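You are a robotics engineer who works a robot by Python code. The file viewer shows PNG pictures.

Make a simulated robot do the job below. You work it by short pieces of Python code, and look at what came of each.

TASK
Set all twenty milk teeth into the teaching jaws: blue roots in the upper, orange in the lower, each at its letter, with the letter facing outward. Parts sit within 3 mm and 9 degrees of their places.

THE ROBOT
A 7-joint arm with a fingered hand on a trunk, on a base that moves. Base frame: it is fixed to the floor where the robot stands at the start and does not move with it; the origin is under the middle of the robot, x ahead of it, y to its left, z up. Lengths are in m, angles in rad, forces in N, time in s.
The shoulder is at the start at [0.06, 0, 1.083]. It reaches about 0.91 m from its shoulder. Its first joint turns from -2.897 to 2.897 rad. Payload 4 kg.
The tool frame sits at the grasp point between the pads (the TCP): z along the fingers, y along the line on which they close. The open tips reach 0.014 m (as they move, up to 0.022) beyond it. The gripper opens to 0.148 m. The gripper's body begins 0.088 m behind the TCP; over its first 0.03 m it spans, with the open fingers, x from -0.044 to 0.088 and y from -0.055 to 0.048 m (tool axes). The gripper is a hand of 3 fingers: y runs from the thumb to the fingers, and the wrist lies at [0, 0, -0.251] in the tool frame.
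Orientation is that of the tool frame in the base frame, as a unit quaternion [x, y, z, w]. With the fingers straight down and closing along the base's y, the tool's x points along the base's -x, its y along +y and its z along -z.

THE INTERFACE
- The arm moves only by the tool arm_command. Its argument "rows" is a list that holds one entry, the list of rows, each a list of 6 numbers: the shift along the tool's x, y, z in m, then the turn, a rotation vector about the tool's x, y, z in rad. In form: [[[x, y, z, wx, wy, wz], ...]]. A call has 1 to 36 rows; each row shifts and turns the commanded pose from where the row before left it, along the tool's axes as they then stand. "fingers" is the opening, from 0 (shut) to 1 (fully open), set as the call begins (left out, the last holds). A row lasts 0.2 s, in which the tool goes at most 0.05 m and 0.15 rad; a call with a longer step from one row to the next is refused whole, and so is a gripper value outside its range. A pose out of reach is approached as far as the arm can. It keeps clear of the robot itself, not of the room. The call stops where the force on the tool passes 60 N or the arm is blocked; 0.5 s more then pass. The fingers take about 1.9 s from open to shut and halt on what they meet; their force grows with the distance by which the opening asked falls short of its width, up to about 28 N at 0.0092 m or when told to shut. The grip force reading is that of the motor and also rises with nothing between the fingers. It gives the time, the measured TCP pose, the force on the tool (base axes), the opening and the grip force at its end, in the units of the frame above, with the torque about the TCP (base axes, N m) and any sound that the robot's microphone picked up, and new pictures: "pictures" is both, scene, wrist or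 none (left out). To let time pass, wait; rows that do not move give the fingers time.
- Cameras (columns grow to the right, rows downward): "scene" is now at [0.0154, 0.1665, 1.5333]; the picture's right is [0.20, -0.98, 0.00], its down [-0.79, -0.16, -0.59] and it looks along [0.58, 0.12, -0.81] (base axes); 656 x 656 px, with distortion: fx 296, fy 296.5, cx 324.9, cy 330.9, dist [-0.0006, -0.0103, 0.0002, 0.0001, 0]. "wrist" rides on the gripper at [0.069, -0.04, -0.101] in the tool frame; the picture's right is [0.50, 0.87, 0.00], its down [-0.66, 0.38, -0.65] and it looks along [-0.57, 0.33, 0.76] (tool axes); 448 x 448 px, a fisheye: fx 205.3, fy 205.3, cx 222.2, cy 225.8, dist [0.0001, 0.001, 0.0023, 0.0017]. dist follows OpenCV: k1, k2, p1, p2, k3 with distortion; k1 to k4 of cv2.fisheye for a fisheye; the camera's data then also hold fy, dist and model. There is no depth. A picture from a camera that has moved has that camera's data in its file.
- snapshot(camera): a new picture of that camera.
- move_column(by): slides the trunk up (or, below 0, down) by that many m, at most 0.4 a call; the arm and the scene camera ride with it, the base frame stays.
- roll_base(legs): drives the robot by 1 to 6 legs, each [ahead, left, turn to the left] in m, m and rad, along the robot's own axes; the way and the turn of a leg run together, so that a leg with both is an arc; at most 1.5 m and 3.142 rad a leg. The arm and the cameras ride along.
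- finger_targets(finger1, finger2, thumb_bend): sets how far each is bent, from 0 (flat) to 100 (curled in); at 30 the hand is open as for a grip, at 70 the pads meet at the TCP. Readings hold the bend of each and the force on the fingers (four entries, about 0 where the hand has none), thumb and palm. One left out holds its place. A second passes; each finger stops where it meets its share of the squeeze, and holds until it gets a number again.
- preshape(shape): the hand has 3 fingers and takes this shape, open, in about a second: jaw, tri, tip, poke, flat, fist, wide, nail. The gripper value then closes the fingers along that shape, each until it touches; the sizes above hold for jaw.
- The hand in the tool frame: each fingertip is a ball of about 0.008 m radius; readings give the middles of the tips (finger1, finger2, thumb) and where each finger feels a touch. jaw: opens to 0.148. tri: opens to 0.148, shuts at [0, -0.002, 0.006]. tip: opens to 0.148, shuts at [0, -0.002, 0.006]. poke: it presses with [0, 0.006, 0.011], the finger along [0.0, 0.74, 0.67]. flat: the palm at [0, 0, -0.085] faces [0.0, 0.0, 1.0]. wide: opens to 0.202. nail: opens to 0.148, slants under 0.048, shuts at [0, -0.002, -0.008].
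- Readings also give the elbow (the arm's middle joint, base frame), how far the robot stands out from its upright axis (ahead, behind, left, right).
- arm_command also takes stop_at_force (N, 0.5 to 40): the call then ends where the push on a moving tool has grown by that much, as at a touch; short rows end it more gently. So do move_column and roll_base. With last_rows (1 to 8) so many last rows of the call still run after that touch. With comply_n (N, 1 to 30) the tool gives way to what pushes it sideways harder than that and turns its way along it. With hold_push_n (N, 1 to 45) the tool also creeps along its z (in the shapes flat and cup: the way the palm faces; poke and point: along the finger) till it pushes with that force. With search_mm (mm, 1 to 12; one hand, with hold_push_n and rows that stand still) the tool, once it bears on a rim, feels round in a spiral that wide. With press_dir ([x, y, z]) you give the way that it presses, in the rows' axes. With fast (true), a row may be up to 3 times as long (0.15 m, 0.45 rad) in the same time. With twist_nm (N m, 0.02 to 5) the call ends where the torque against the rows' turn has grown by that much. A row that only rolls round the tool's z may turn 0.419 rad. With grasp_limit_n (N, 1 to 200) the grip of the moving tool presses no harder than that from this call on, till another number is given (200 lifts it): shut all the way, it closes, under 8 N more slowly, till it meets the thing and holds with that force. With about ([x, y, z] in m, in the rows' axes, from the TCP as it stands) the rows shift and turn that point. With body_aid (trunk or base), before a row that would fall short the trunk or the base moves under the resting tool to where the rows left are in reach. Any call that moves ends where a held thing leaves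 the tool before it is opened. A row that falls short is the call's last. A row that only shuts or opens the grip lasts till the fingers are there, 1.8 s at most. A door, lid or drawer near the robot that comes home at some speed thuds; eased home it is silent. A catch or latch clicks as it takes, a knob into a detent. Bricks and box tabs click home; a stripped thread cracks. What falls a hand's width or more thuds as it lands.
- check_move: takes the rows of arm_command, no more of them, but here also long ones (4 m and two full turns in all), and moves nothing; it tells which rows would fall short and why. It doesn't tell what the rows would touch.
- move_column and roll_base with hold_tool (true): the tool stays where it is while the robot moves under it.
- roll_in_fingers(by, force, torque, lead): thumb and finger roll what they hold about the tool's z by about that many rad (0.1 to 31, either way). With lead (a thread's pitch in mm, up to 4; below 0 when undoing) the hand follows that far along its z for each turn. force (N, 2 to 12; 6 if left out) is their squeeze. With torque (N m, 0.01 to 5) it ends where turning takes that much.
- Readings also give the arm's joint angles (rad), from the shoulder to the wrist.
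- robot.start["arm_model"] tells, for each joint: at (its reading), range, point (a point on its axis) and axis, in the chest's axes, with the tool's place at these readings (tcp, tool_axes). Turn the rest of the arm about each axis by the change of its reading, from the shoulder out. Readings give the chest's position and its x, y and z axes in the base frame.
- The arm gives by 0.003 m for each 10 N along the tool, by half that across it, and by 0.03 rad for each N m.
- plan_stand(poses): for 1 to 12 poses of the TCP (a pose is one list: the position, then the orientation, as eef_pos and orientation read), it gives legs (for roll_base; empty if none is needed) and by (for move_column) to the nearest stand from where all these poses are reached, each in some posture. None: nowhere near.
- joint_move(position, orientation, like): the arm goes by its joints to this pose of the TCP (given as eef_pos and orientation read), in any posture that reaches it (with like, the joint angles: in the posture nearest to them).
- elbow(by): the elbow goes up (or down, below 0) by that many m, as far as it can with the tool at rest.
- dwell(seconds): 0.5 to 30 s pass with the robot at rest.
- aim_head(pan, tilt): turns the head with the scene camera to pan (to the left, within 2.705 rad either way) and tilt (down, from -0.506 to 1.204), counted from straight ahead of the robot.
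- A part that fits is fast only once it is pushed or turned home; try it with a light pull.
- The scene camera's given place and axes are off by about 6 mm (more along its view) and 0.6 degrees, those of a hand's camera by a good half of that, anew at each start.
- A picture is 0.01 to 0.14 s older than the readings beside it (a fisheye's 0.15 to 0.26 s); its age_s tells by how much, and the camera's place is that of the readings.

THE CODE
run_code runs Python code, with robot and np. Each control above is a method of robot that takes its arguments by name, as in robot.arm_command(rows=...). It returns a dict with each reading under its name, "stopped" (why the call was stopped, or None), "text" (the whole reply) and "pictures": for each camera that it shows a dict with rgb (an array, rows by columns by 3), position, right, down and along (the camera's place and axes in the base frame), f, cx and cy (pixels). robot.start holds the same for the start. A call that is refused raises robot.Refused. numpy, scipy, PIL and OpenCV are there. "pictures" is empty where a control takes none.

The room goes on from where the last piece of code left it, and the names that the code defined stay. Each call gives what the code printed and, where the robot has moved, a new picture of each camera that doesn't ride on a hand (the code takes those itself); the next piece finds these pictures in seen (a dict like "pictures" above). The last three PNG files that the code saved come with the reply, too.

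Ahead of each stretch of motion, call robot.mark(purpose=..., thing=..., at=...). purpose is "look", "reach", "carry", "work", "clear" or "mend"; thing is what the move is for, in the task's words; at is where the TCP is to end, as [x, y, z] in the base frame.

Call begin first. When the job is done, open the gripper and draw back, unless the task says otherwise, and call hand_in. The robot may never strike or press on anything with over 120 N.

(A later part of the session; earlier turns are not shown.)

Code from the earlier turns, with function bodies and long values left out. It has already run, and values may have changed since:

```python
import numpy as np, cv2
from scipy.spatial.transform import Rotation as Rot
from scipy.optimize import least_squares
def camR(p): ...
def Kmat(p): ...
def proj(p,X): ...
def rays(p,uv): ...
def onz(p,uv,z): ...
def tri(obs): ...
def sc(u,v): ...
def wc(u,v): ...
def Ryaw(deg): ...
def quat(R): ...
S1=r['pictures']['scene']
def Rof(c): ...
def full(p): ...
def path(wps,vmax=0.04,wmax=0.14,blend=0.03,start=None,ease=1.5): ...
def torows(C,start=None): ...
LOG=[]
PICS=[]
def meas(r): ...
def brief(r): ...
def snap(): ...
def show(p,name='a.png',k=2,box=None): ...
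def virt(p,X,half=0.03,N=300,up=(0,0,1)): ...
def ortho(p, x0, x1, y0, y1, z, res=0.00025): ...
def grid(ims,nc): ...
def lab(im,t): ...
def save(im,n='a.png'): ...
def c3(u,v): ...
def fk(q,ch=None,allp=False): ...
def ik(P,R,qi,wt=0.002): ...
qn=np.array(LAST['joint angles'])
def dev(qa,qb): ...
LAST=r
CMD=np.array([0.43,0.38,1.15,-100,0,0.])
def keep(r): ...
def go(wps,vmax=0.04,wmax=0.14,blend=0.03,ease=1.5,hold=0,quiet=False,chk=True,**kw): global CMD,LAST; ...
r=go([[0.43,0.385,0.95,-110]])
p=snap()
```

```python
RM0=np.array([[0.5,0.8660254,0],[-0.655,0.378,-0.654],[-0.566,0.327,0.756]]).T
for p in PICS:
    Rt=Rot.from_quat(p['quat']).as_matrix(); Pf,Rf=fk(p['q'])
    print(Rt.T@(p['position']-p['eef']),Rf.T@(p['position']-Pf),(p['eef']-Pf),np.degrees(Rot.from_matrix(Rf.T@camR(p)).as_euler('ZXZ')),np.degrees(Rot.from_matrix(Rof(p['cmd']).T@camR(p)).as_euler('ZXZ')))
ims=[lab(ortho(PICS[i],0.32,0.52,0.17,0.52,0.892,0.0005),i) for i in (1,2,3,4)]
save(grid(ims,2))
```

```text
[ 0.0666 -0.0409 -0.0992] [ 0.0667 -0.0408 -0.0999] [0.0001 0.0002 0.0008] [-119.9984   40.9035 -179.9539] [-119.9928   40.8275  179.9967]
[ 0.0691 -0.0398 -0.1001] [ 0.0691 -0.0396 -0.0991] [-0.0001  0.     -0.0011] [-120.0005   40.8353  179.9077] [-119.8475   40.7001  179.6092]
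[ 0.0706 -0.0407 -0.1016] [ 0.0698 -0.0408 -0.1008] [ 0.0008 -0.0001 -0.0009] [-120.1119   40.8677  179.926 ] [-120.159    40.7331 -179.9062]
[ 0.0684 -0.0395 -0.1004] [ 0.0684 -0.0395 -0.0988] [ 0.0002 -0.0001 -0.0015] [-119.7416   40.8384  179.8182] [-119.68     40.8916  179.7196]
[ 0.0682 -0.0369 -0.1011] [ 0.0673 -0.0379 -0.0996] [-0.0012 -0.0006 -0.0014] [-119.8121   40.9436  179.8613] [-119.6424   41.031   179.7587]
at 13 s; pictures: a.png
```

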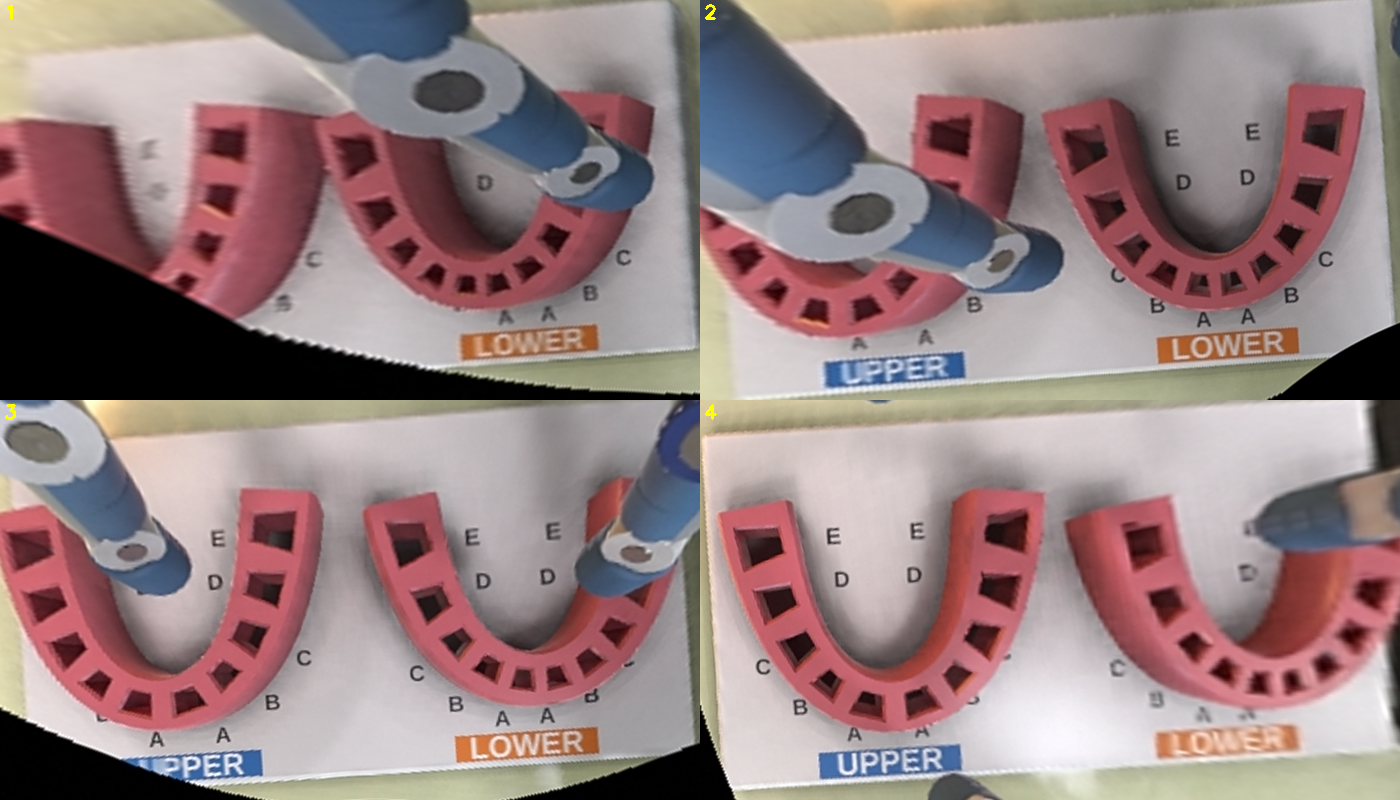

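```python
def patch(p,X,half,res=0.0002,ang=0.):
    n=int(round(2*half/res));g=half-(np.arange(n)+.5)*res;V,U=np.meshgrid(g,g)
    ca,sa=np.cos(ang),np.sin(ang)
    P=np.stack([X[0]+ca*U-sa*V,X[1]+sa*U+ca*V,np.full_like(U,X[2])],-1)
    uv=proj(p,P.reshape(-1,3)).reshape(n,n,2).astype(np.float32)
    return cv2.remap(p['rgb'].astype(np.float32),uv[...,0],uv[...,1],cv2.INTER_CUBIC)
def match(pa,Xa,pb,Xb,half=0.0055,srch=0.002,res=0.0002,ch=None):
    f=(lambda a:cv2.GaussianBlur(a.mean(2) if ch is None else a[...,ch].copy(),(0,0),2.0))
    A=f(patch(pa,Xa,half,res));B=f(patch(pb,Xb,half+srch,res))
    M=cv2.matchTemplate(B,A,cv2.TM_CCOEFF_NORMED);i,j=np.unravel_index(M.argmax(),M.shape);sc_=M[i,j];di=dj=0
    if 0<i<M.shape[0]-1 and 0<j<M.shape[1]-1:
        di=0.5*(M[i-1,j]-M[i+1,j])/(M[i-1,j]-2*M[i,j]+M[i+1,j]);dj=0.5*(M[i,j-1]-M[i,j+1])/(M[i,j-1]-2*M[i,j]+M[i,j+1])
    else: sc_=0
    c=(M.shape[0]-1)/2
    return np.array([Xb[0]-(i+di-c)*res,Xb[1]-(j+dj-c)*res,Xb[2]]),sc_
F={'LEl':{2:(472,138),3:(472,137)},'LDl':{2:(484,183),1:(485,183),3:(483,181)},'LEr':{2:(552,132),3:(553,131)},'LDr':{2:(547,177),3:(547,176),4:(547,173)},
'LCr':{2:(626,259),1:(623,257)},'LBr':{2:(591,295),1:(590,293)},'LAr':{2:(548,316),1:(548,314),3:(547,316)},'LAl':{3:(503,319),1:(506,318),2:(504,320),4:(503,315)},
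'LBl':{3:(456,305),4:(457,300)},'LCl':{3:(417,273),4:(418,268)},'UCr':{3:(304,258),1:(313,259)},'UBr':{3:(272,303),1:(283,303),2:(275,305)},'UAr':{3:(223,336),2:(226,338)},
'UAl':{3:(156,340),2:(159,343)},'UEr':{3:(218,139),4:(217,131)},'UDr':{3:(215,183),4:(214,175)},
'LOl':{2:(468,349),1:(471,346),3:(467,348),4:(468,344)},'LOr':{2:(588,340),1:(587,338),3:(587,340),4:(586,337)},'UPr':{3:(250,364),2:(253,366),4:(249,358)},'UPl':{4:(130,365),2:(135,374)}}
def o2w(c,r,z=0.892): return np.array([0.52-(r+.5)*0.0005,0.52-(c+.5)*0.0005,z])
OBS=[];PTS={}
for n,d in F.items():
    ks=list(d);Xa=o2w(*d[ks[0]]);PTS[n]=Xa;OBS.append((n,ks[0],proj(PICS[ks[0]],Xa)[0],0.15))
    for k in ks[1:]:
        Xb,sc_=match(PICS[ks[0]],Xa,PICS[k],o2w(*d[k]),half=0.005 if n[1] not in 'OP' else 0.008);print(n,k,round(sc_,2),((Xb-o2w(*d[k]))*1e3)[:2].round(1),end='; ')
        if sc_>0.75: OBS.append((n,k,proj(PICS[k],Xb)[0],0.15))
# tray points (hand-picked)
for n,d in {'t17':{0:(1023,390),1:(499,82)},'t14':{0:(765,597),1:(201,360)},'t13':{0:(981,594),1:(451,376)},'trayNL':{0:(1240,290),1:(1008,99)}}.items():
    PTS[n]=tri([(PICS[k],c3(*v)) for k,v in d.items()])[0]
    for k,v in d.items(): OBS.append((n,k,c3(*v),0.6))
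MP0=np.array([0.0688,-0.0397,-0.1]);MR0=Rot.from_euler('ZXZ',[-120,40.85,180],degrees=True).as_matrix()
def toolprior(p):
    Rt=camR(dict(right=p['g'][1],down=p['g'][2],along=p['g'][3]))@MR0.T
    Pf,Rf=fk(p['q'])
    return (p['eef']+(p['g'][0]-Rt@MP0)+(Pf-[0,0,0.0004]))/3,Rt
for p in PICS:
    if 'g' not in p: p['g']=[p['position'].copy(),p['right'].copy(),p['down'].copy(),p['along'].copy()]
def setcam(p,Pt,Rt,MP,MR):
    Rc=Rt@MR;p['position']=Pt+Rt@MP;p['right'],p['down'],p['along']=Rc.T;p['P']=Pt;p['R']=Rt
def BA(OBS,PTS,plane=lambda n:n[0] in 'LU',extra=None):
    global MP,MR
    names=list(PTS);ks=sorted({o[1] for o in OBS});pri={k:toolprior(PICS[k]) for k in ks}
    def f(x,fin=False):
        mp=MP0+x[:3];mr=MR0@Rot.from_rotvec(x[3:6]).as_matrix();res=[x[:3]/0.003,x[3:6]/0.006]
        for i,k in enumerate(ks):
            d=x[7+6*i:13+6*i];setcam(PICS[k],pri[k][0]+d[:3],Rot.from_rotvec(d[3:]).as_matrix()@pri[k][1],mp,mr);res+= [d[:3]/0.0005,d[3:]/0.001]
        X=x[7+6*len(ks):].reshape(-1,3)
        for n,k,uv,sg in OBS:
            e=proj(PICS[k],X[names.index(n)])[0]-uv;res.append(e/sg)
            if fin and np.abs(e).max()>2.5*sg: print('res',n,k,e.round(2))
        res.append(np.array([(X[i,2]-x[6])/0.00005 for i,n in enumerate(names) if plane(n)]))
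        if extra: res.append(extra(mp,mr))
        return np.concatenate(res)
    x0=np.r_[np.zeros(6),0.892,np.zeros(6*len(ks)),np.array([PTS[n] for n in names]).ravel()]
    o=least_squares(f,x0,x_scale=0.001,loss='soft_l1',f_scale=2.);f(o.x,True);x=o.x
    cov=np.linalg.inv(o.jac.T@o.jac);print('\nmount',x[:3]*1e3,np.degrees(x[3:6]),'sd',np.sqrt(np.diag(cov))[:3]*1e3,np.degrees(np.sqrt(np.diag(cov))[3:6]),'plate z',x[6],'cost',o.cost,len(o.fun)-len(x))
    for i,k in enumerate(ks): print(k,(x[7+6*i:10+6*i]*1e3).round(2),np.degrees(x[10+6*i:13+6*i]).round(3),'P-cmd',((PICS[k]['P']-PICS[k]['cmd'][:3])*1e3).round(1))
    MP=MP0+x[:3];MR=MR0@Rot.from_rotvec(x[3:6]).as_matrix()
    for n,X in zip(names,x[7+6*len(ks):].reshape(-1,3)): PTS[n]=X
    return x[6]
ZP=BA(OBS,PTS)
print({n:v for n,v in PTS.items() if n[0]=='t'})
p=PICS[4];im=cv2.resize(p['rgb'],None,fx=3,fy=3,interpolation=cv2.INTER_CUBIC)
def drawball(im,p,X,r,k=3,col=(255,255,0),off=(0,0)):
    d=X-p['position'];D=np.linalg.norm(d);d/=D;a=np.cross(d,[0,0,1.]);a/=np.linalg.norm(a);b=np.cross(d,a);t=np.linspace(0,6.283,40)
    uv=proj(p,X+r*(np.cos(t)[:,None]*a+np.sin(t)[:,None]*b));cv2.polylines(im,[np.round((((uv-off)+.5)*k-.5)*8).astype(np.int32)],True,col,1,cv2.LINE_AA,3)
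for t in p['tips']: drawball(im,p,p['P']+p['R']@t,0.008)
save(np.hstack([cv2.resize(im[y-60:y+120,x-90:x+90],None,fx=2.5,fy=2.5) for x,y in [(290,450),(667,850),(1040,450)]]))
```

```text
LEl 3 0.97 [-0. -0.]; LDl 1 0.94 [-0.3 -0.2]; LDl 3 0.97 [-0.4 -0.4]; LEr 3 0.97 [-0.1  0.2]; LDr 3 0.98 [-0.1 -0.1]; LDr 4 0.72 [ 0.2 -0.3]; LCr 1 0.97 [-0.2 -0.5]; LBr 1 0.94 [ 0.1 -0. ]; LAr 1 0.94 [ 0.2 -0.3]; LAr 3 0.98 [ 0.2 -0.2]; LAl 1 0.91 [0.2 0. ]; LAl 2 0.99 [ 0.1 -0. ]; LAl 4 0.86 [-0.3 -0.4]; LBl 4 0.84 [-0.3 -0. ]; LCl 4 0.89 [-0.   0.1]; UCr 1 0.85 [-0.2 -0.5]; UBr 1 0.75 [-0.7 -0.3]; UBr 2 0.96 [-0.1  0.6]; UAr 2 0.93 [-0.1  0.3]; UAl 2 0.87 [-0.4  0.4]; UEr 4 0.97 [-0.2  0. ]; UDr 4 0.96 [-0.4  0. ]; LOl 1 0.96 [-0.  -0.2]; LOl 3 0.99 [-0.1  0.4]; LOl 4 0.94 [-0.2  0.3]; LOr 1 0.97 [ 0.5 -0.3]; LOr 3 0.98 [ 0.1 -0.4]; LOr 4 0.89 [ 0.1 -0.8]; UPr 2 0.97 [-0.2  0.2]; UPr 4 0.9 [-0.2  0.1]; UPl 2 0.95 [ 0.  -0.1]; 
mount [-3.5064  0.3565  0.0302] [0.0818 0.4173 0.3663] sd [0.6753 0.6551 2.9998] [0.0822 0.1048 0.1155] plate z 0.8938402344663567 cost 45.40919372383216 61
0 [ 0.12 -0.05 -0.01] [-0.01  -0.008 -0.001] P-cmd [ 0.2  0.9 -1. ]
1 [-0.23  0.1   0.68] [ 0.043  0.042 -0.159] P-cmd [ 0.2  2.4 -1. ]
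2 [-0.08 -0.07 -0.3 ] [-0.066 -0.009 -0.192] P-cmd [ 0.7  1.  -2.3]
3 [ 0.32 -0.01 -0.51] [ 0.045 -0.036  0.114] P-cmd [ 0.6 -0.2 -2. ]
4 [-0.12  0.03  0.18] [-0.003  0.015  0.511] P-cmd [ 0.5  0.1 -0. ]
{'t17': array([0.3923, 0.0356, 0.9342]), 't14': array([ 0.4641, -0.0303,  0.9321]), 't13': array([0.4592, 0.0408, 0.9327]), 'trayNL': array([0.3391, 0.1466, 0.9014])}
at 13 s; pictures: a.png
```

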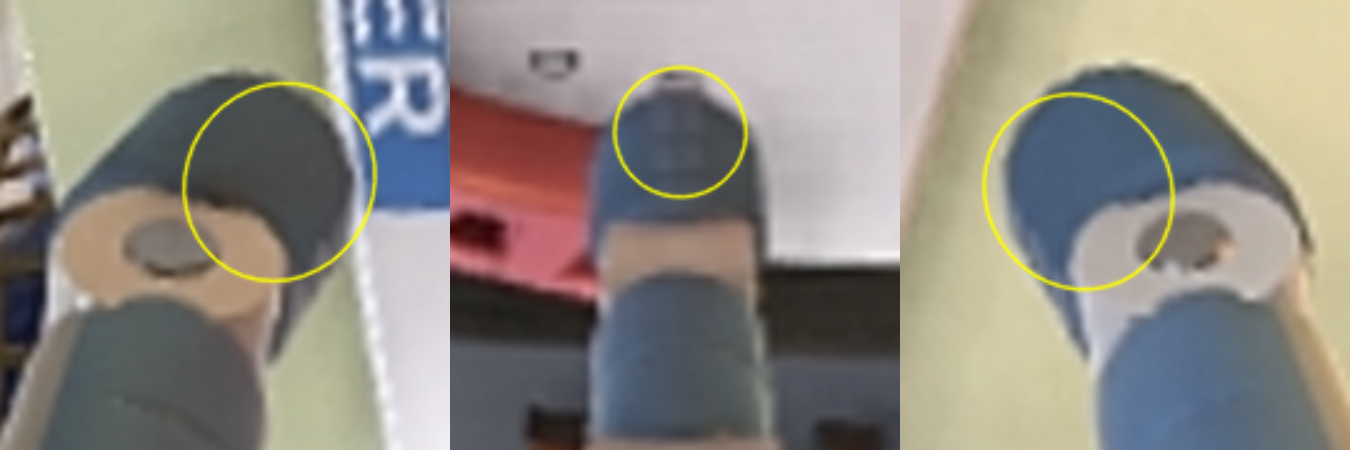

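```python
from scipy.ndimage import map_coordinates
# fingertip silhouettes (finger is fixed in the picture): radial edges around each tip
def tipedges(p,c,angs,r0,r1):
    im=p['rgb'].astype(float);g=im[...,0];out=[]
    for a in np.radians(angs):
        rr=np.arange(r0,r1,0.1);u=c[0]+rr*np.cos(a);v=c[1]+rr*np.sin(a)
        pr=map_coordinates(g,[v,u],order=3);d=np.gradient(pr);i=d.argmax();out.append([u[i],v[i]])
    return np.array(out)
E={2:tipedges(PICS[3],c3(305,456),np.arange(-110,10,10),7,17),0:tipedges(PICS[3],c3(1030,456),np.arange(-200,-60,10),7,17),1:tipedges(PICS[3],c3(667,857),np.arange(-170,0,10),6,15)}
TIPS=np.array([[0.0705,0.0408,0.0064],[-0.0705,0.0408,0.0064],[0,-0.082,0.0064]])
TIPS=PICS[3]['tips']
def toolcam(mp,mr): 
    p=dict(PICS[0]);p['position']=mp;p['right'],p['down'],p['along']=mr.T;return p
def tipres(mp,mr,rad=0.008):
    tc=toolcam(mp,mr);res=[]
    for k,e in E.items():
        d=rays(tc,e);v=TIPS[k]-mp;res.append(np.linalg.norm(np.cross(d,v),axis=1)-rad)
    return res
print([ (r_*1e3).round(1) for r_ in tipres(MP,MR)])
o=least_squares(lambda x:np.r_[np.concatenate(tipres(MP+x[:3],MR,x[3]))*1e3],[0,0,0,0.008]);print(o.x*1e3,[ (r_*1e3).round(1) for r_ in tipres(MP+o.x[:3],MR,o.x[3])])
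# gum top height from pink-top agreement
for (ka,kb,X) in [(2,3,(0.385,0.257)),(2,3,(0.44,0.315)),(3,4,(0.385,0.42)),(3,4,(0.44,0.38)),(2,4,(0.44,0.315))]:
    best=[]
    for z in np.arange(0.906,0.920,0.0005):
        A=patch(PICS[ka],[*X,z],0.02,0.0004)[...,0];B=patch(PICS[kb],[*X,z],0.02,0.0004)[...,0];best.append((np.corrcoef(A.ravel(),B.ravel())[0,1],z))
    print(ka,kb,X,np.round(max(best),4))
```

```text
[array([ 1.9,  1.3,  0.7, -0. , -0.6, -1.2, -0.3, -1.6, -1.5, -1.7, -1.9, -1.7]), array([-1.8, -1.9, -1.4, -1.3, -1.1, -0.7, -0.5,  0.2,  0.7,  1.1,  2. ,  2.5,  2.9,  3.6]), array([ 2.5,  2. ,  1.1,  0.4, -0.8, -1.4, -1.8, -2.2, -2.6, -2.4, -2.5, -2.1, -1.6, -0.6,  0.2,  0.9,  1.7])]
[-1.6534  1.5773  7.0057  9.7326] [array([-0.8, -0.7, -0.6, -0.7, -0.6, -0.7,  0.7, -0.2,  0.3,  0.3,  0.3,  0.6]), array([-0.5, -0.4,  0. , -0. , -0.1,  0.1, -0.1,  0.2,  0.3,  0.1,  0.6,  0.6,  0.5,  0.7]), array([-0.2,  0.1,  0.1,  0.1, -0.3, -0.1,  0.1,  0.2,  0.1,  0.2, -0. , -0.1, -0.2,  0.1,  0.1, -0. , -0.1])]
2 3 (0.385, 0.257) [0.8198 0.912 ]
2 3 (0.44, 0.315) [0.7872 0.9115]
3 4 (0.385, 0.42) [0.7891 0.9115]
3 4 (0.44, 0.38) [0.8967 0.911 ]
2 4 (0.44, 0.315) [0.614  0.9115]
at 13 s; pictures: none, as the robot has not moved
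```

```python
import inspect
def BA(OBS,PTS,plane=lambda n:n[0] in 'LU',extra=None,sp=0.0007,sr=(0.0015,0.0015,0.004)):
    global MP,MR
    names=list(PTS);ks=sorted({o[1] for o in OBS});pri={k:toolprior(PICS[k]) for k in ks}
    def f(x,fin=False):
        mp=MP0+x[:3];mr=MR0@Rot.from_rotvec(x[3:6]).as_matrix();res=[x[:3]/0.003,x[3:6]/0.006]
        for i,k in enumerate(ks):
            d=x[7+6*i:13+6*i];setcam(PICS[k],pri[k][0]+d[:3],Rot.from_rotvec(d[3:]).as_matrix()@pri[k][1],mp,mr);res+= [d[:3]/sp,d[3:]/np.array(sr)]
        X=x[7+6*len(ks):].reshape(-1,3)
        for n,k,uv,sg in OBS:
            e=proj(PICS[k],X[names.index(n)])[0]-uv;res.append(e/sg)
            if fin and np.abs(e).max()>2.5*sg: print('res',n,k,e.round(2))
        res.append(np.array([(X[i,2]-x[6])/0.00005 for i,n in enumerate(names) if plane(n)]))
        if extra: res.append(extra(mp,mr))
        return np.concatenate(res)
    x0=np.r_[np.zeros(6),0.892,np.zeros(6*len(ks)),np.array([PTS[n] for n in names]).ravel()]
    o=least_squares(f,x0,x_scale=0.001,loss='soft_l1',f_scale=2.);f(o.x,True);x=o.x
    cov=np.linalg.inv(o.jac.T@o.jac);print('\nmount',x[:3]*1e3,np.degrees(x[3:6]),'sd',np.sqrt(np.diag(cov))[:3]*1e3,np.degrees(np.sqrt(np.diag(cov))[3:6]),'plate z',x[6],'cost',o.cost,len(o.fun)-len(x))
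    for i,k in enumerate(ks): print(k,(x[7+6*i:10+6*i]*1e3).round(2),np.degrees(x[10+6*i:13+6*i]).round(3),'P-cmd',((PICS[k]['P']-PICS[k]['cmd'][:3])*1e3).round(1))
    MP=MP0+x[:3];MR=MR0@Rot.from_rotvec(x[3:6]).as_matrix()
    for n,X in zip(names,x[7+6*len(ks):].reshape(-1,3)): PTS[n]=X
    return x[6]
def ex(mp,mr):
    r_=tipres(mp,mr)
    return np.array([np.mean(r_[0][-4:])/0.0005,np.mean(r_[1][:3])/0.0005,np.mean(r_[2][7:11])/0.0005,(np.mean(r_[2][:4])-np.mean(r_[2][-3:]))/0.001])
ZP=BA(OBS,PTS,extra=ex);print(ex(MP,MR),MP)
for (ka,kb,X) in [(2,3,(0.385,0.257)),(2,3,(0.44,0.315)),(3,4,(0.385,0.42)),(3,4,(0.44,0.38)),(2,4,(0.44,0.315))]:
    best=[]
    for z in np.arange(0.904,0.920,0.00025):
        A=patch(PICS[ka],[*X,z],0.02,0.0004)[...,0];B=patch(PICS[kb],[*X,z],0.02,0.0004)[...,0];best.append((np.corrcoef(A.ravel(),B.ravel())[0,1],z))
    print(ka,kb,X,np.round(max(best),4))
ZG=ZP+0.018
save(ortho(PICS[2],0.36,0.48,0.19,0.34,ZG,0.0001),'a.png');save(ortho(PICS[4],0.35,0.47,0.35,0.50,ZG,0.0001),'b.png');print(ZG)
```

```text
mount [-3.5159  0.2941  3.4183] [-0.0042  0.4965  0.24  ] sd [0.7158 0.5951 0.5913] [0.0886 0.1262 0.1296] plate z 0.8908170584394741 cost 18.686859171845693 65
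0 [ 0.08 -0.04 -0.11] [-0.024 -0.016 -0.014] P-cmd [ 0.2  0.9 -1.1]
1 [-0.28  0.04  0.63] [ 0.078  0.052 -0.395] P-cmd [ 0.2  2.4 -1.1]
2 [ 0.13 -0.01 -0.11] [-0.112 -0.027 -0.209] P-cmd [ 0.9  1.1 -2.2]
3 [ 0.33  0.   -0.42] [ 0.069 -0.05   0.161] P-cmd [ 0.6 -0.2 -1.9]
4 [-0.26  0.01  0.04] [0.015 0.003 0.612] P-cmd [ 0.3  0.1 -0.1]
[-0.0829 -0.1465 -0.071   0.2351] [ 0.0653 -0.0394 -0.0966]
2 3 (0.385, 0.257) [0.8195 0.9087]
2 3 (0.44, 0.315) [0.7882 0.9085]
3 4 (0.385, 0.42) [0.7878 0.908 ]
3 4 (0.44, 0.38) [0.8977 0.908 ]
2 4 (0.44, 0.315) [0.6165 0.9085]
0.9088170584394741
at 13 s; pictures: a.png, b.png
```

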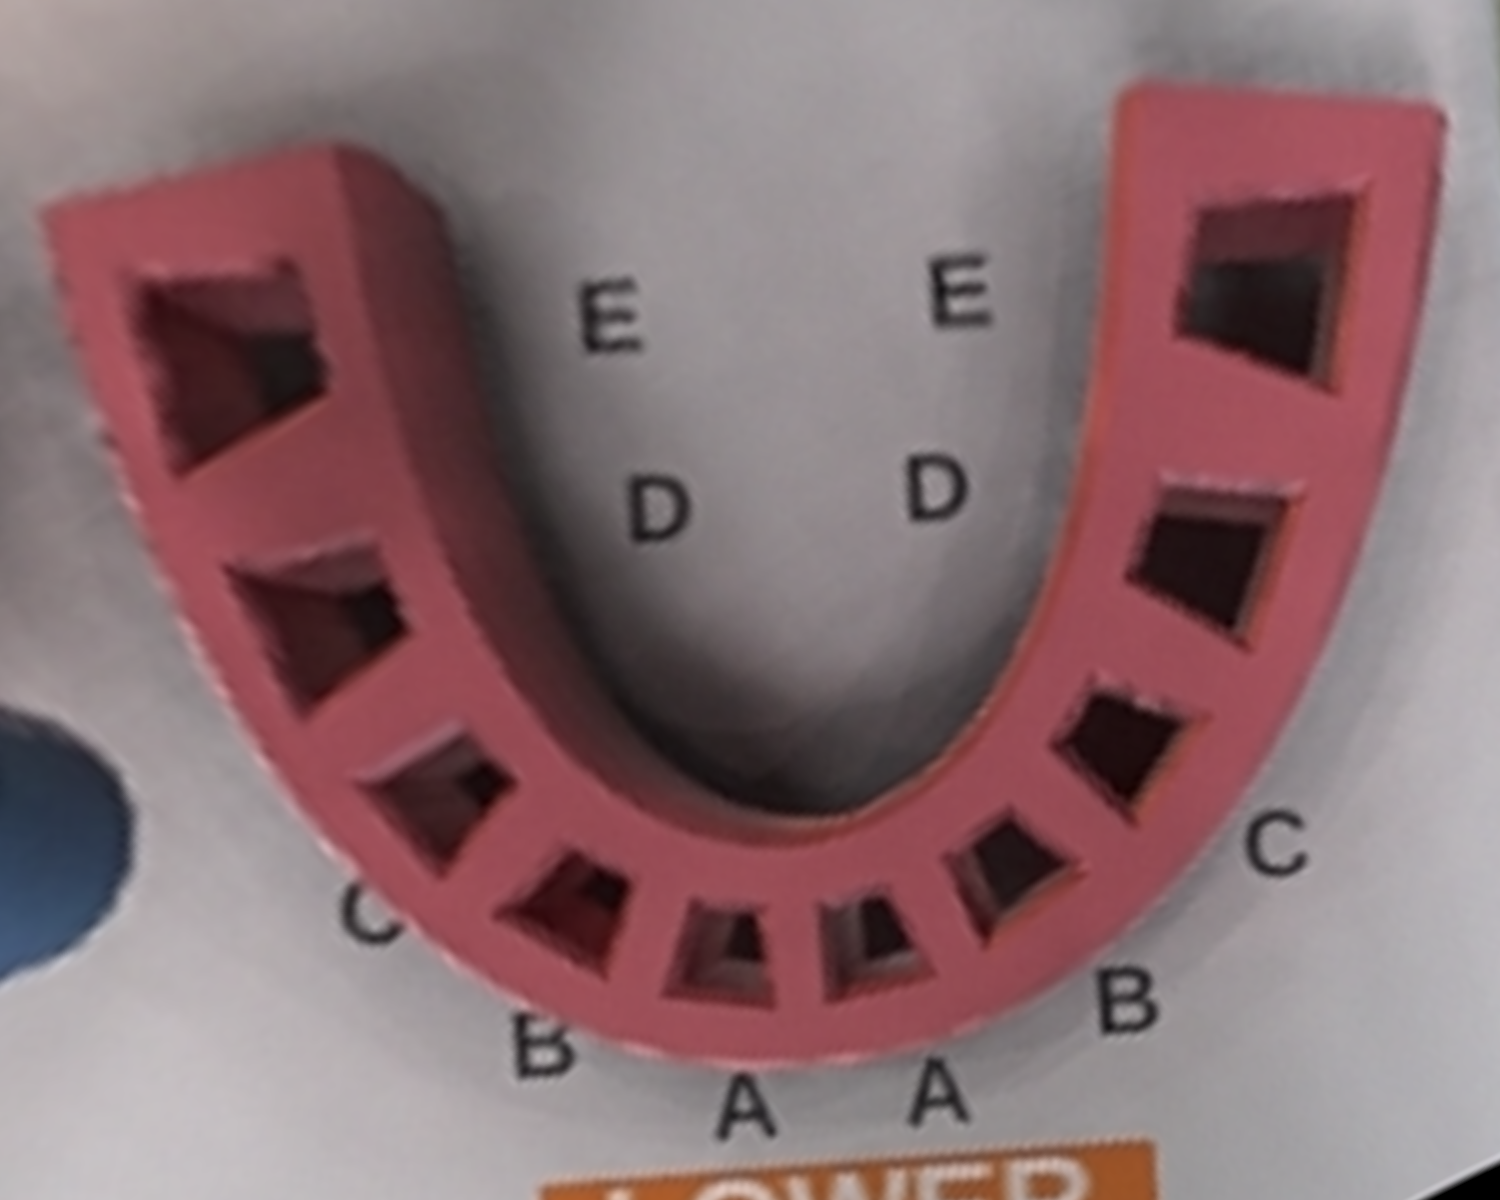

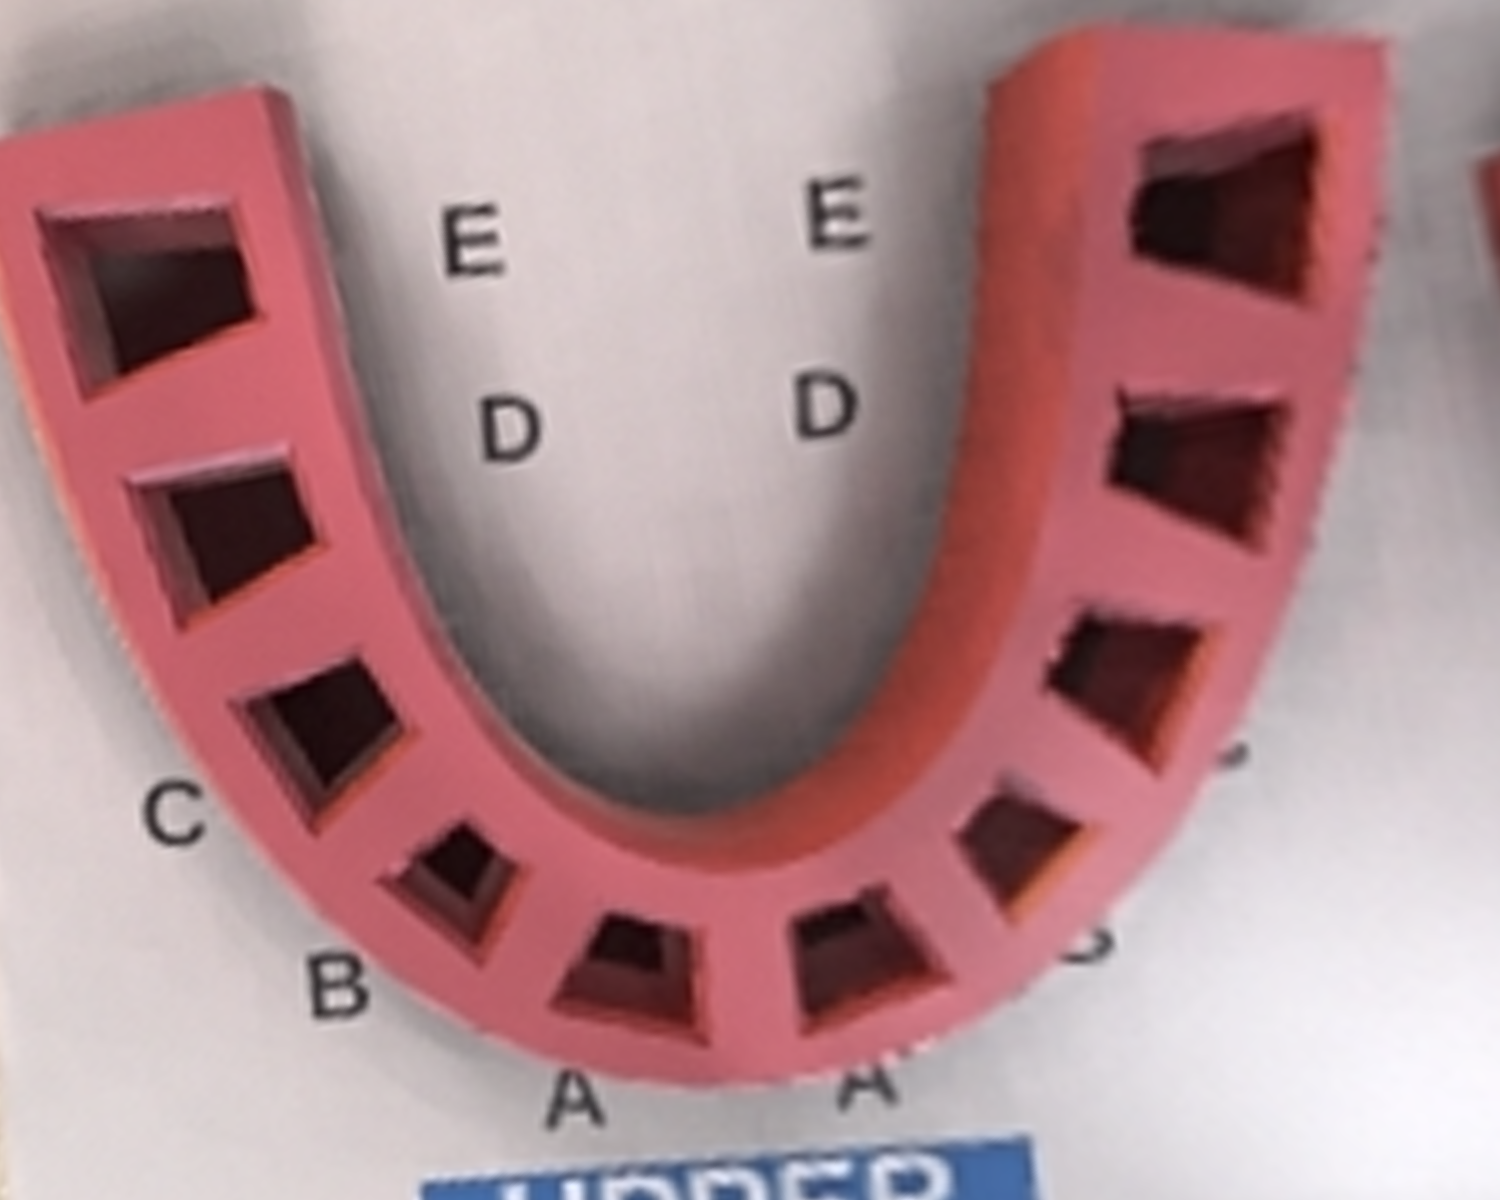

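```python
LC={'LEl':[(118,268),(172,482),(338,392),(305,252)],'LDl':[(220,563),(305,725),(418,632),(378,532)],'LCl':[(348,783),(443,885),(525,782),(465,715)],'LBl':[(490,915),(610,985),(640,875),(565,835)],'LAl':[(660,997),(778,1012),(768,900),(692,892)],
'LAr':[(822,1010),(940,983),(888,880),(815,897)],'LBr':[(985,955),(1095,872),(1012,797),(940,850)],'LCr':[(1135,832),(1215,715),(1092,670),(1045,742)],'LDr':[(1250,655),(1312,482),(1157,470),(1120,578)],'LEr':[(1340,398),(1372,175),(1190,195),(1170,342)]}
UC={'UEl':[(33,203),(83,405),(270,315),(238,192)],'UDl':[(120,477),(180,635),(330,545),(295,440)],'UCl':[(225,700),(315,840),(418,728),(362,645)],'UBl':[(372,880),(485,972),(532,868),(465,812)],'UAl':[(547,1008),(712,1050),(705,922),(603,900)],
'UAr':[(800,1042),(960,985),(888,875),(785,905)],'UBr':[(1010,930),(1110,825),(1008,765),(948,835)],'UCr':[(1160,780),(1232,625),(1080,592),(1037,685)],'UDr':[(1262,558),(1302,392),(1115,380),(1100,480)],'UEr':[(1315,315),(1345,100),(1137,135),(1125,255)]}
ZG0=ZG;ZG=0.9085;COR={}
for D,k,x1,y1 in((LC,2,0.48,0.34),(UC,4,0.47,0.50)):
    for n,c in D.items():
        X=np.array([[x1-r_*1e-4,y1-c_*1e-4,ZG0] for c_,r_ in c]);COR[n]=onz(PICS[k],proj(PICS[k],X),ZG)[:,:2]
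def e2(a): return np.array([np.cos(a),np.sin(a)])
def trap(c,az,wo,wi,d):
    o=e2(az);t=e2(az+np.pi/2)
    return np.array([c+o*d/2-t*wo/2,c+o*d/2+t*wo/2,c-o*d/2+t*wi/2,c-o*d/2-t*wi/2])
TYP=[j+l for j in 'LU' for l in 'ABCDE']
def socks(x):
    th=x[0];S={}
    for i,t in enumerate(TYP):
        u,v,ph,wo,wi,d=x[3+6*i:9+6*i];vc=x[1] if t[0]=='L' else x[2]
        for sd,sg in(('l',1),('r',-1)):
            S[t+sd]=dict(c=u*e2(th)+(vc+sg*v)*e2(th+np.pi/2),az=th+np.pi-sg*ph,wo=wo,wi=wi,d=d)
    return S
x0=[0.08,0.225,0.39]
for t in TYP: x0+=[0.42,0.03,{'A':.2,'B':.6,'C':.9,'D':1.2,'E':1.4}[t[1]],0.014,0.009,0.012]
o=least_squares(lambda x:np.concatenate([(trap(**S_)-COR[n]).ravel() for n,S_ in socks(x).items()])*1e3,x0);XS=o.x;SK=socks(XS)
print('rms mm',o.fun.std(),'theta',np.degrees(XS[0]),XS[1:3])
for n,S_ in SK.items(): print(n,S_['c'],round(np.degrees(S_['az']),1),np.round([S_['wo']*1e3,S_['wi']*1e3,S_['d']*1e3],1),((COR[n].mean(0)-S_['c'])*1e3).round(1))
def drawS(p,x0,x1,y0,y1,z,res,polys,col=(0,255,255)):
    im=ortho(p,x0,x1,y0,y1,z,res)
    for P in polys:
        uv=np.c_[(y1-P[:,1])/res-.5,(x1-P[:,0])/res-.5];cv2.polylines(im,[np.round(uv*8).astype(np.int32)],True,col,1,cv2.LINE_AA,3)
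    return im
save(np.vstack([drawS(PICS[k],0.35,0.48,0.18,0.51,ZG,0.00022,[trap(**S_) for S_ in SK.values()]) for k in (3,4)]))
```

```text
rms mm 0.23772386657677053 theta 4.213479991100361 [0.2314 0.3965]
LAl [0.3848 0.2675] 174.0 [12.   7.6 11.1] [0.1 0.1]
LAr [0.3858 0.2533] 194.5 [12.   7.6 11.1] [-0.1  0.1]
LBl [0.3898 0.2825] 151.5 [13.9  8.7 11. ] [-0.1 -0. ]
LBr [0.393  0.2392] 216.9 [13.9  8.7 11. ] [0.1 0. ]
LCl [0.4009 0.2956] 131.6 [14.1  8.8 12.9] [-0.1 -0. ]
LCr [0.4059 0.2278] 236.9 [14.1  8.8 12.9] [ 0.1 -0. ]
LDl [0.4188 0.3072] 116.1 [18.4 11.1 14.9] [-0.1 -0. ]
LDr [0.4253 0.219 ] 252.3 [18.4 11.1 14.9] [ 0.1 -0. ]
LEl [0.445  0.3169] 105.3 [22.3 14.6 18.1] [ 0.3 -0. ]
LEr [0.4526 0.2132] 263.1 [22.3 14.6 18.1] [-0.3 -0.1]
UAl [0.373 0.436] 168.3 [17.  10.6 12.6] [-0.1 -0.2]
UAr [0.3746 0.4142] 200.1 [17.  10.6 12.6] [ 0.1 -0.2]
UBl [0.3818 0.4537] 141.1 [14.6  9.  11.2] [-0.2 -0.1]
UBr [0.3859 0.398 ] 227.3 [14.6  9.  11.2] [ 0.2 -0. ]
UCl [0.3971 0.467 ] 123.7 [16.9 10.2 14.9] [0. 0.]
UCr [0.403  0.3871] 244.8 [16.9 10.2 14.9] [-0.1  0. ]
UDl [0.4176 0.4769] 111.4 [17.  10.6 17.8] [-0.  0.]
UDr [0.4247 0.3803] 257.0 [17.  10.6 17.8] [0. 0.]
UEl [0.4421 0.4843] 104.0 [21.3 12.4 20.1] [0.1 0.2]
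UEr [0.4501 0.3766] 264.4 [21.3 12.4 20.1] [-0.1  0.2]
at 13 s; pictures: a.png
```

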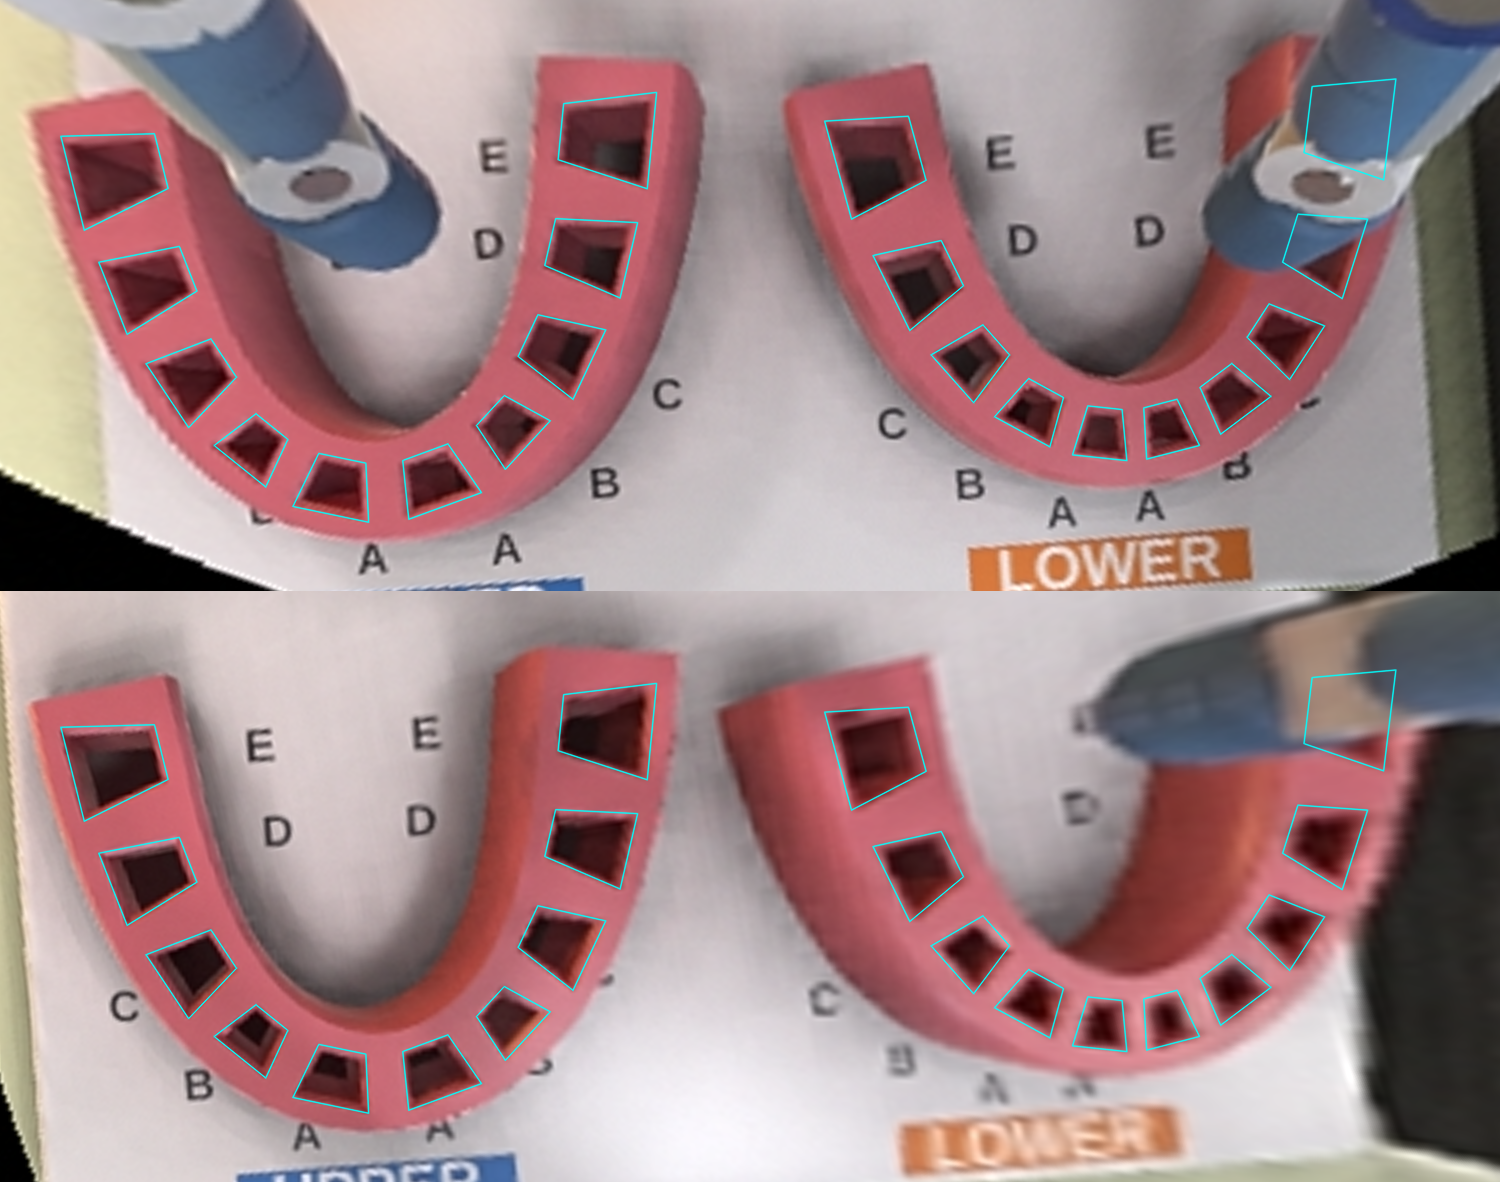

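```python
print({n:v for n,v in PTS.items() if n[0]=='t'})
def fixW(W,r_):
    p=dict(W);p['eef']=np.array(r_['eef_pos']);p['q']=np.array(r_['joint angles']);p['g']=[p['position'].copy(),p['right'].copy(),p['down'].copy(),p['along'].copy()]
    return p
def vplane(p,X,az,half=0.025,res=0.00016,zc=None):
    # vertical plane through X, facing azimuth az; picture right = as seen from the front
    n=int(round(2*half/res));g=(np.arange(n)+.5)*res-half;U,V=np.meshgrid(g,g);t=e2(az+np.pi/2)
    P=np.stack([X[0]+U*t[0],X[1]+U*t[1],X[2]-V],-1);uv=proj(p,P.reshape(-1,3)).reshape(n,n,2).astype(np.float32)
    return cv2.remap(p['rgb'],uv[...,0],uv[...,1],cv2.INTER_CUBIC)
save(ortho(PICS[0],0.36,0.60,-0.14,0.14,0.9045,0.0002),'a.png')
save(ortho(PICS[1],0.36,0.70,-0.06,0.16,0.9045,0.00025),'b.png')
```

```text
{'t17': array([0.3922, 0.0358, 0.9305]), 't14': array([ 0.4641, -0.0302,  0.9287]), 't13': array([0.4592, 0.041 , 0.9293]), 'trayNL': array([0.3388, 0.1474, 0.8969])}
at 13 s; pictures: a.png, b.png
```

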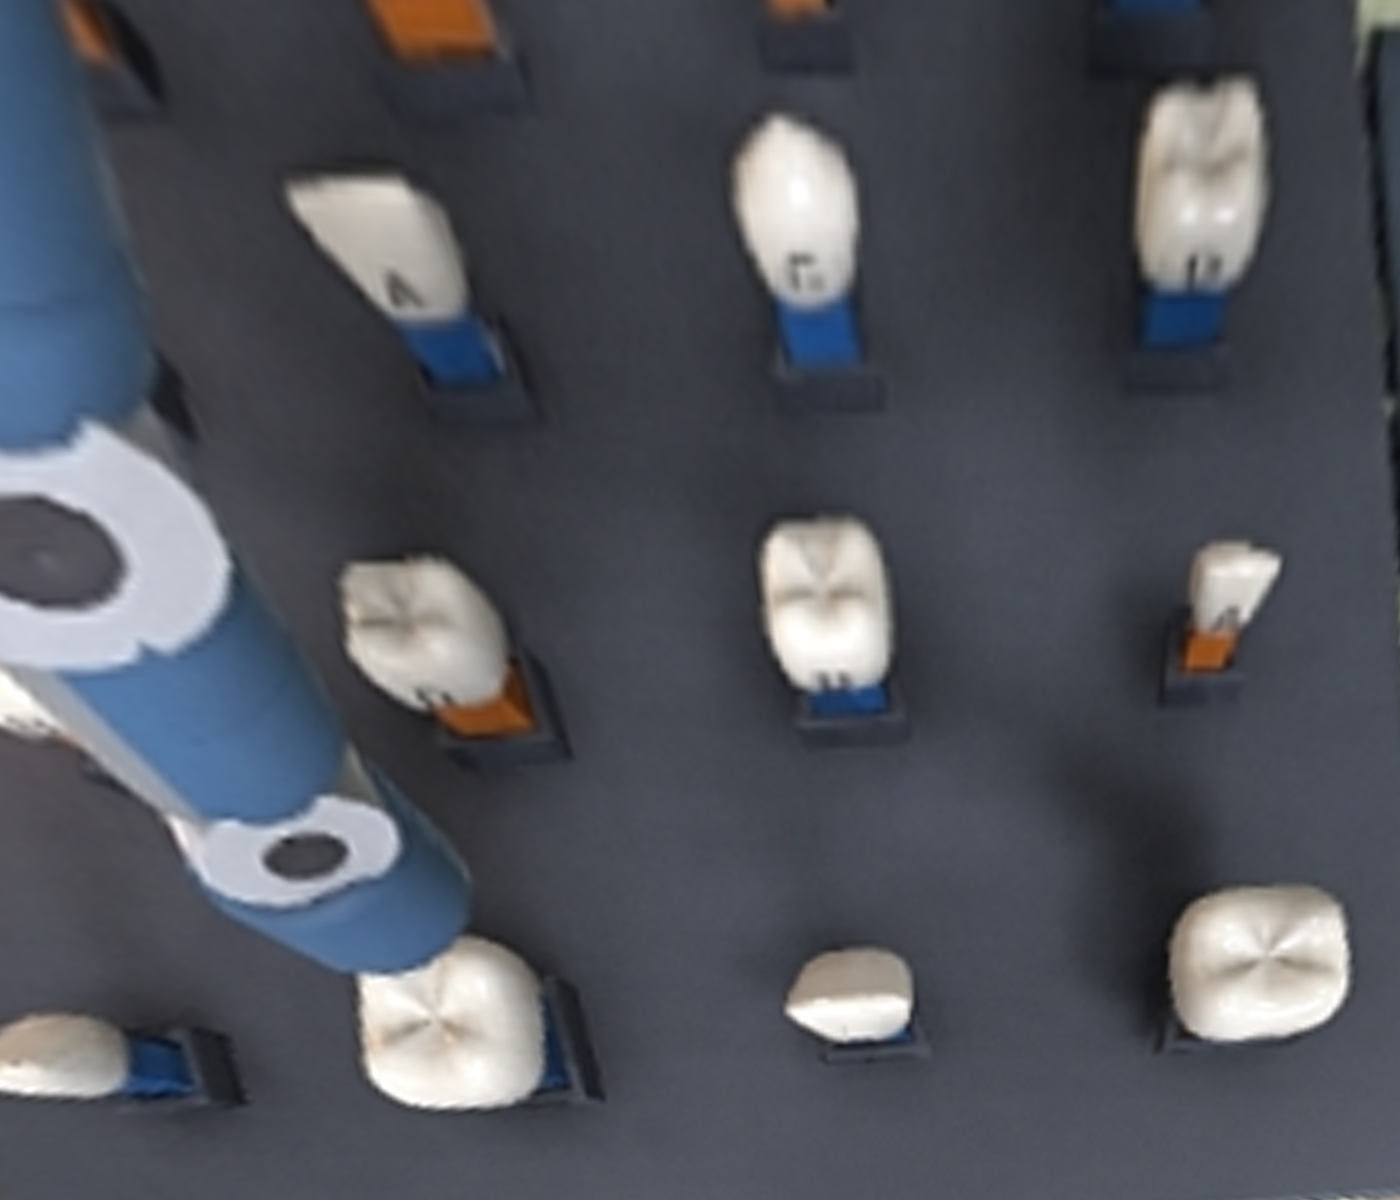

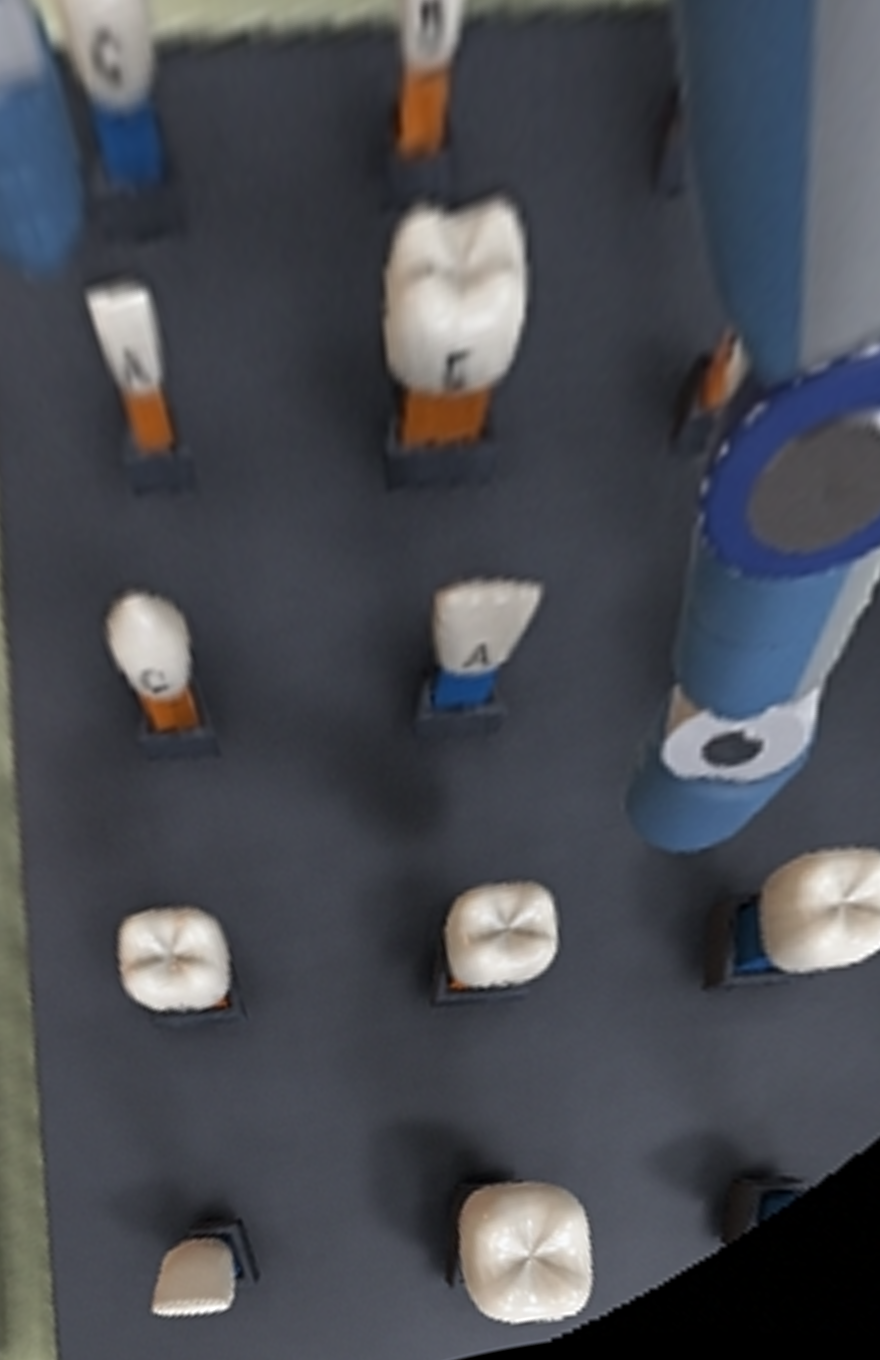

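```python
TT=['UC','LB','LC','UB','LA','LE','LB','UE','LC','UA','UC','UD','LD','LD','UD','LA','UB','UE','UA','LE']
th=np.radians(4.3);G0=np.array([0.3915,0.036])
TG=np.array([G0+(4-i//4)*0.069*e2(th)+(1-i%4)*0.0705*e2(th+np.pi/2) for i in range(20)]);print(TG)
ims=[]
for k,i in [(2,8),(2,4),(2,1),(2,12),(3,8),(3,12),(3,4),(3,5),(4,16),(4,8),(4,4),(4,0),(1,8),(1,4),(1,9),(0,16),(0,15),(0,6),(0,2),(0,10)]:
    ims.append(lab(virt(PICS[k],[*TG[i],0.917],0.025,300),f'{k}:{i} {TT[i]}'))
save(grid(ims,4))
```

```text
[[ 0.6614  0.127 ]
 [ 0.6667  0.0567]
 [ 0.672  -0.0136]
 [ 0.6773 -0.0839]
 [ 0.5926  0.1218]
 [ 0.5979  0.0515]
 [ 0.6032 -0.0188]
 [ 0.6085 -0.0891]
 [ 0.5238  0.1166]
 [ 0.5291  0.0463]
 [ 0.5344 -0.024 ]
 [ 0.5397 -0.0943]
 [ 0.455   0.1115]
 [ 0.4603  0.0412]
 [ 0.4656 -0.0291]
 [ 0.4709 -0.0994]
 [ 0.3862  0.1063]
 [ 0.3915  0.036 ]
 [ 0.3968 -0.0343]
 [ 0.4021 -0.1046]]
at 13 s; pictures: a.png
```

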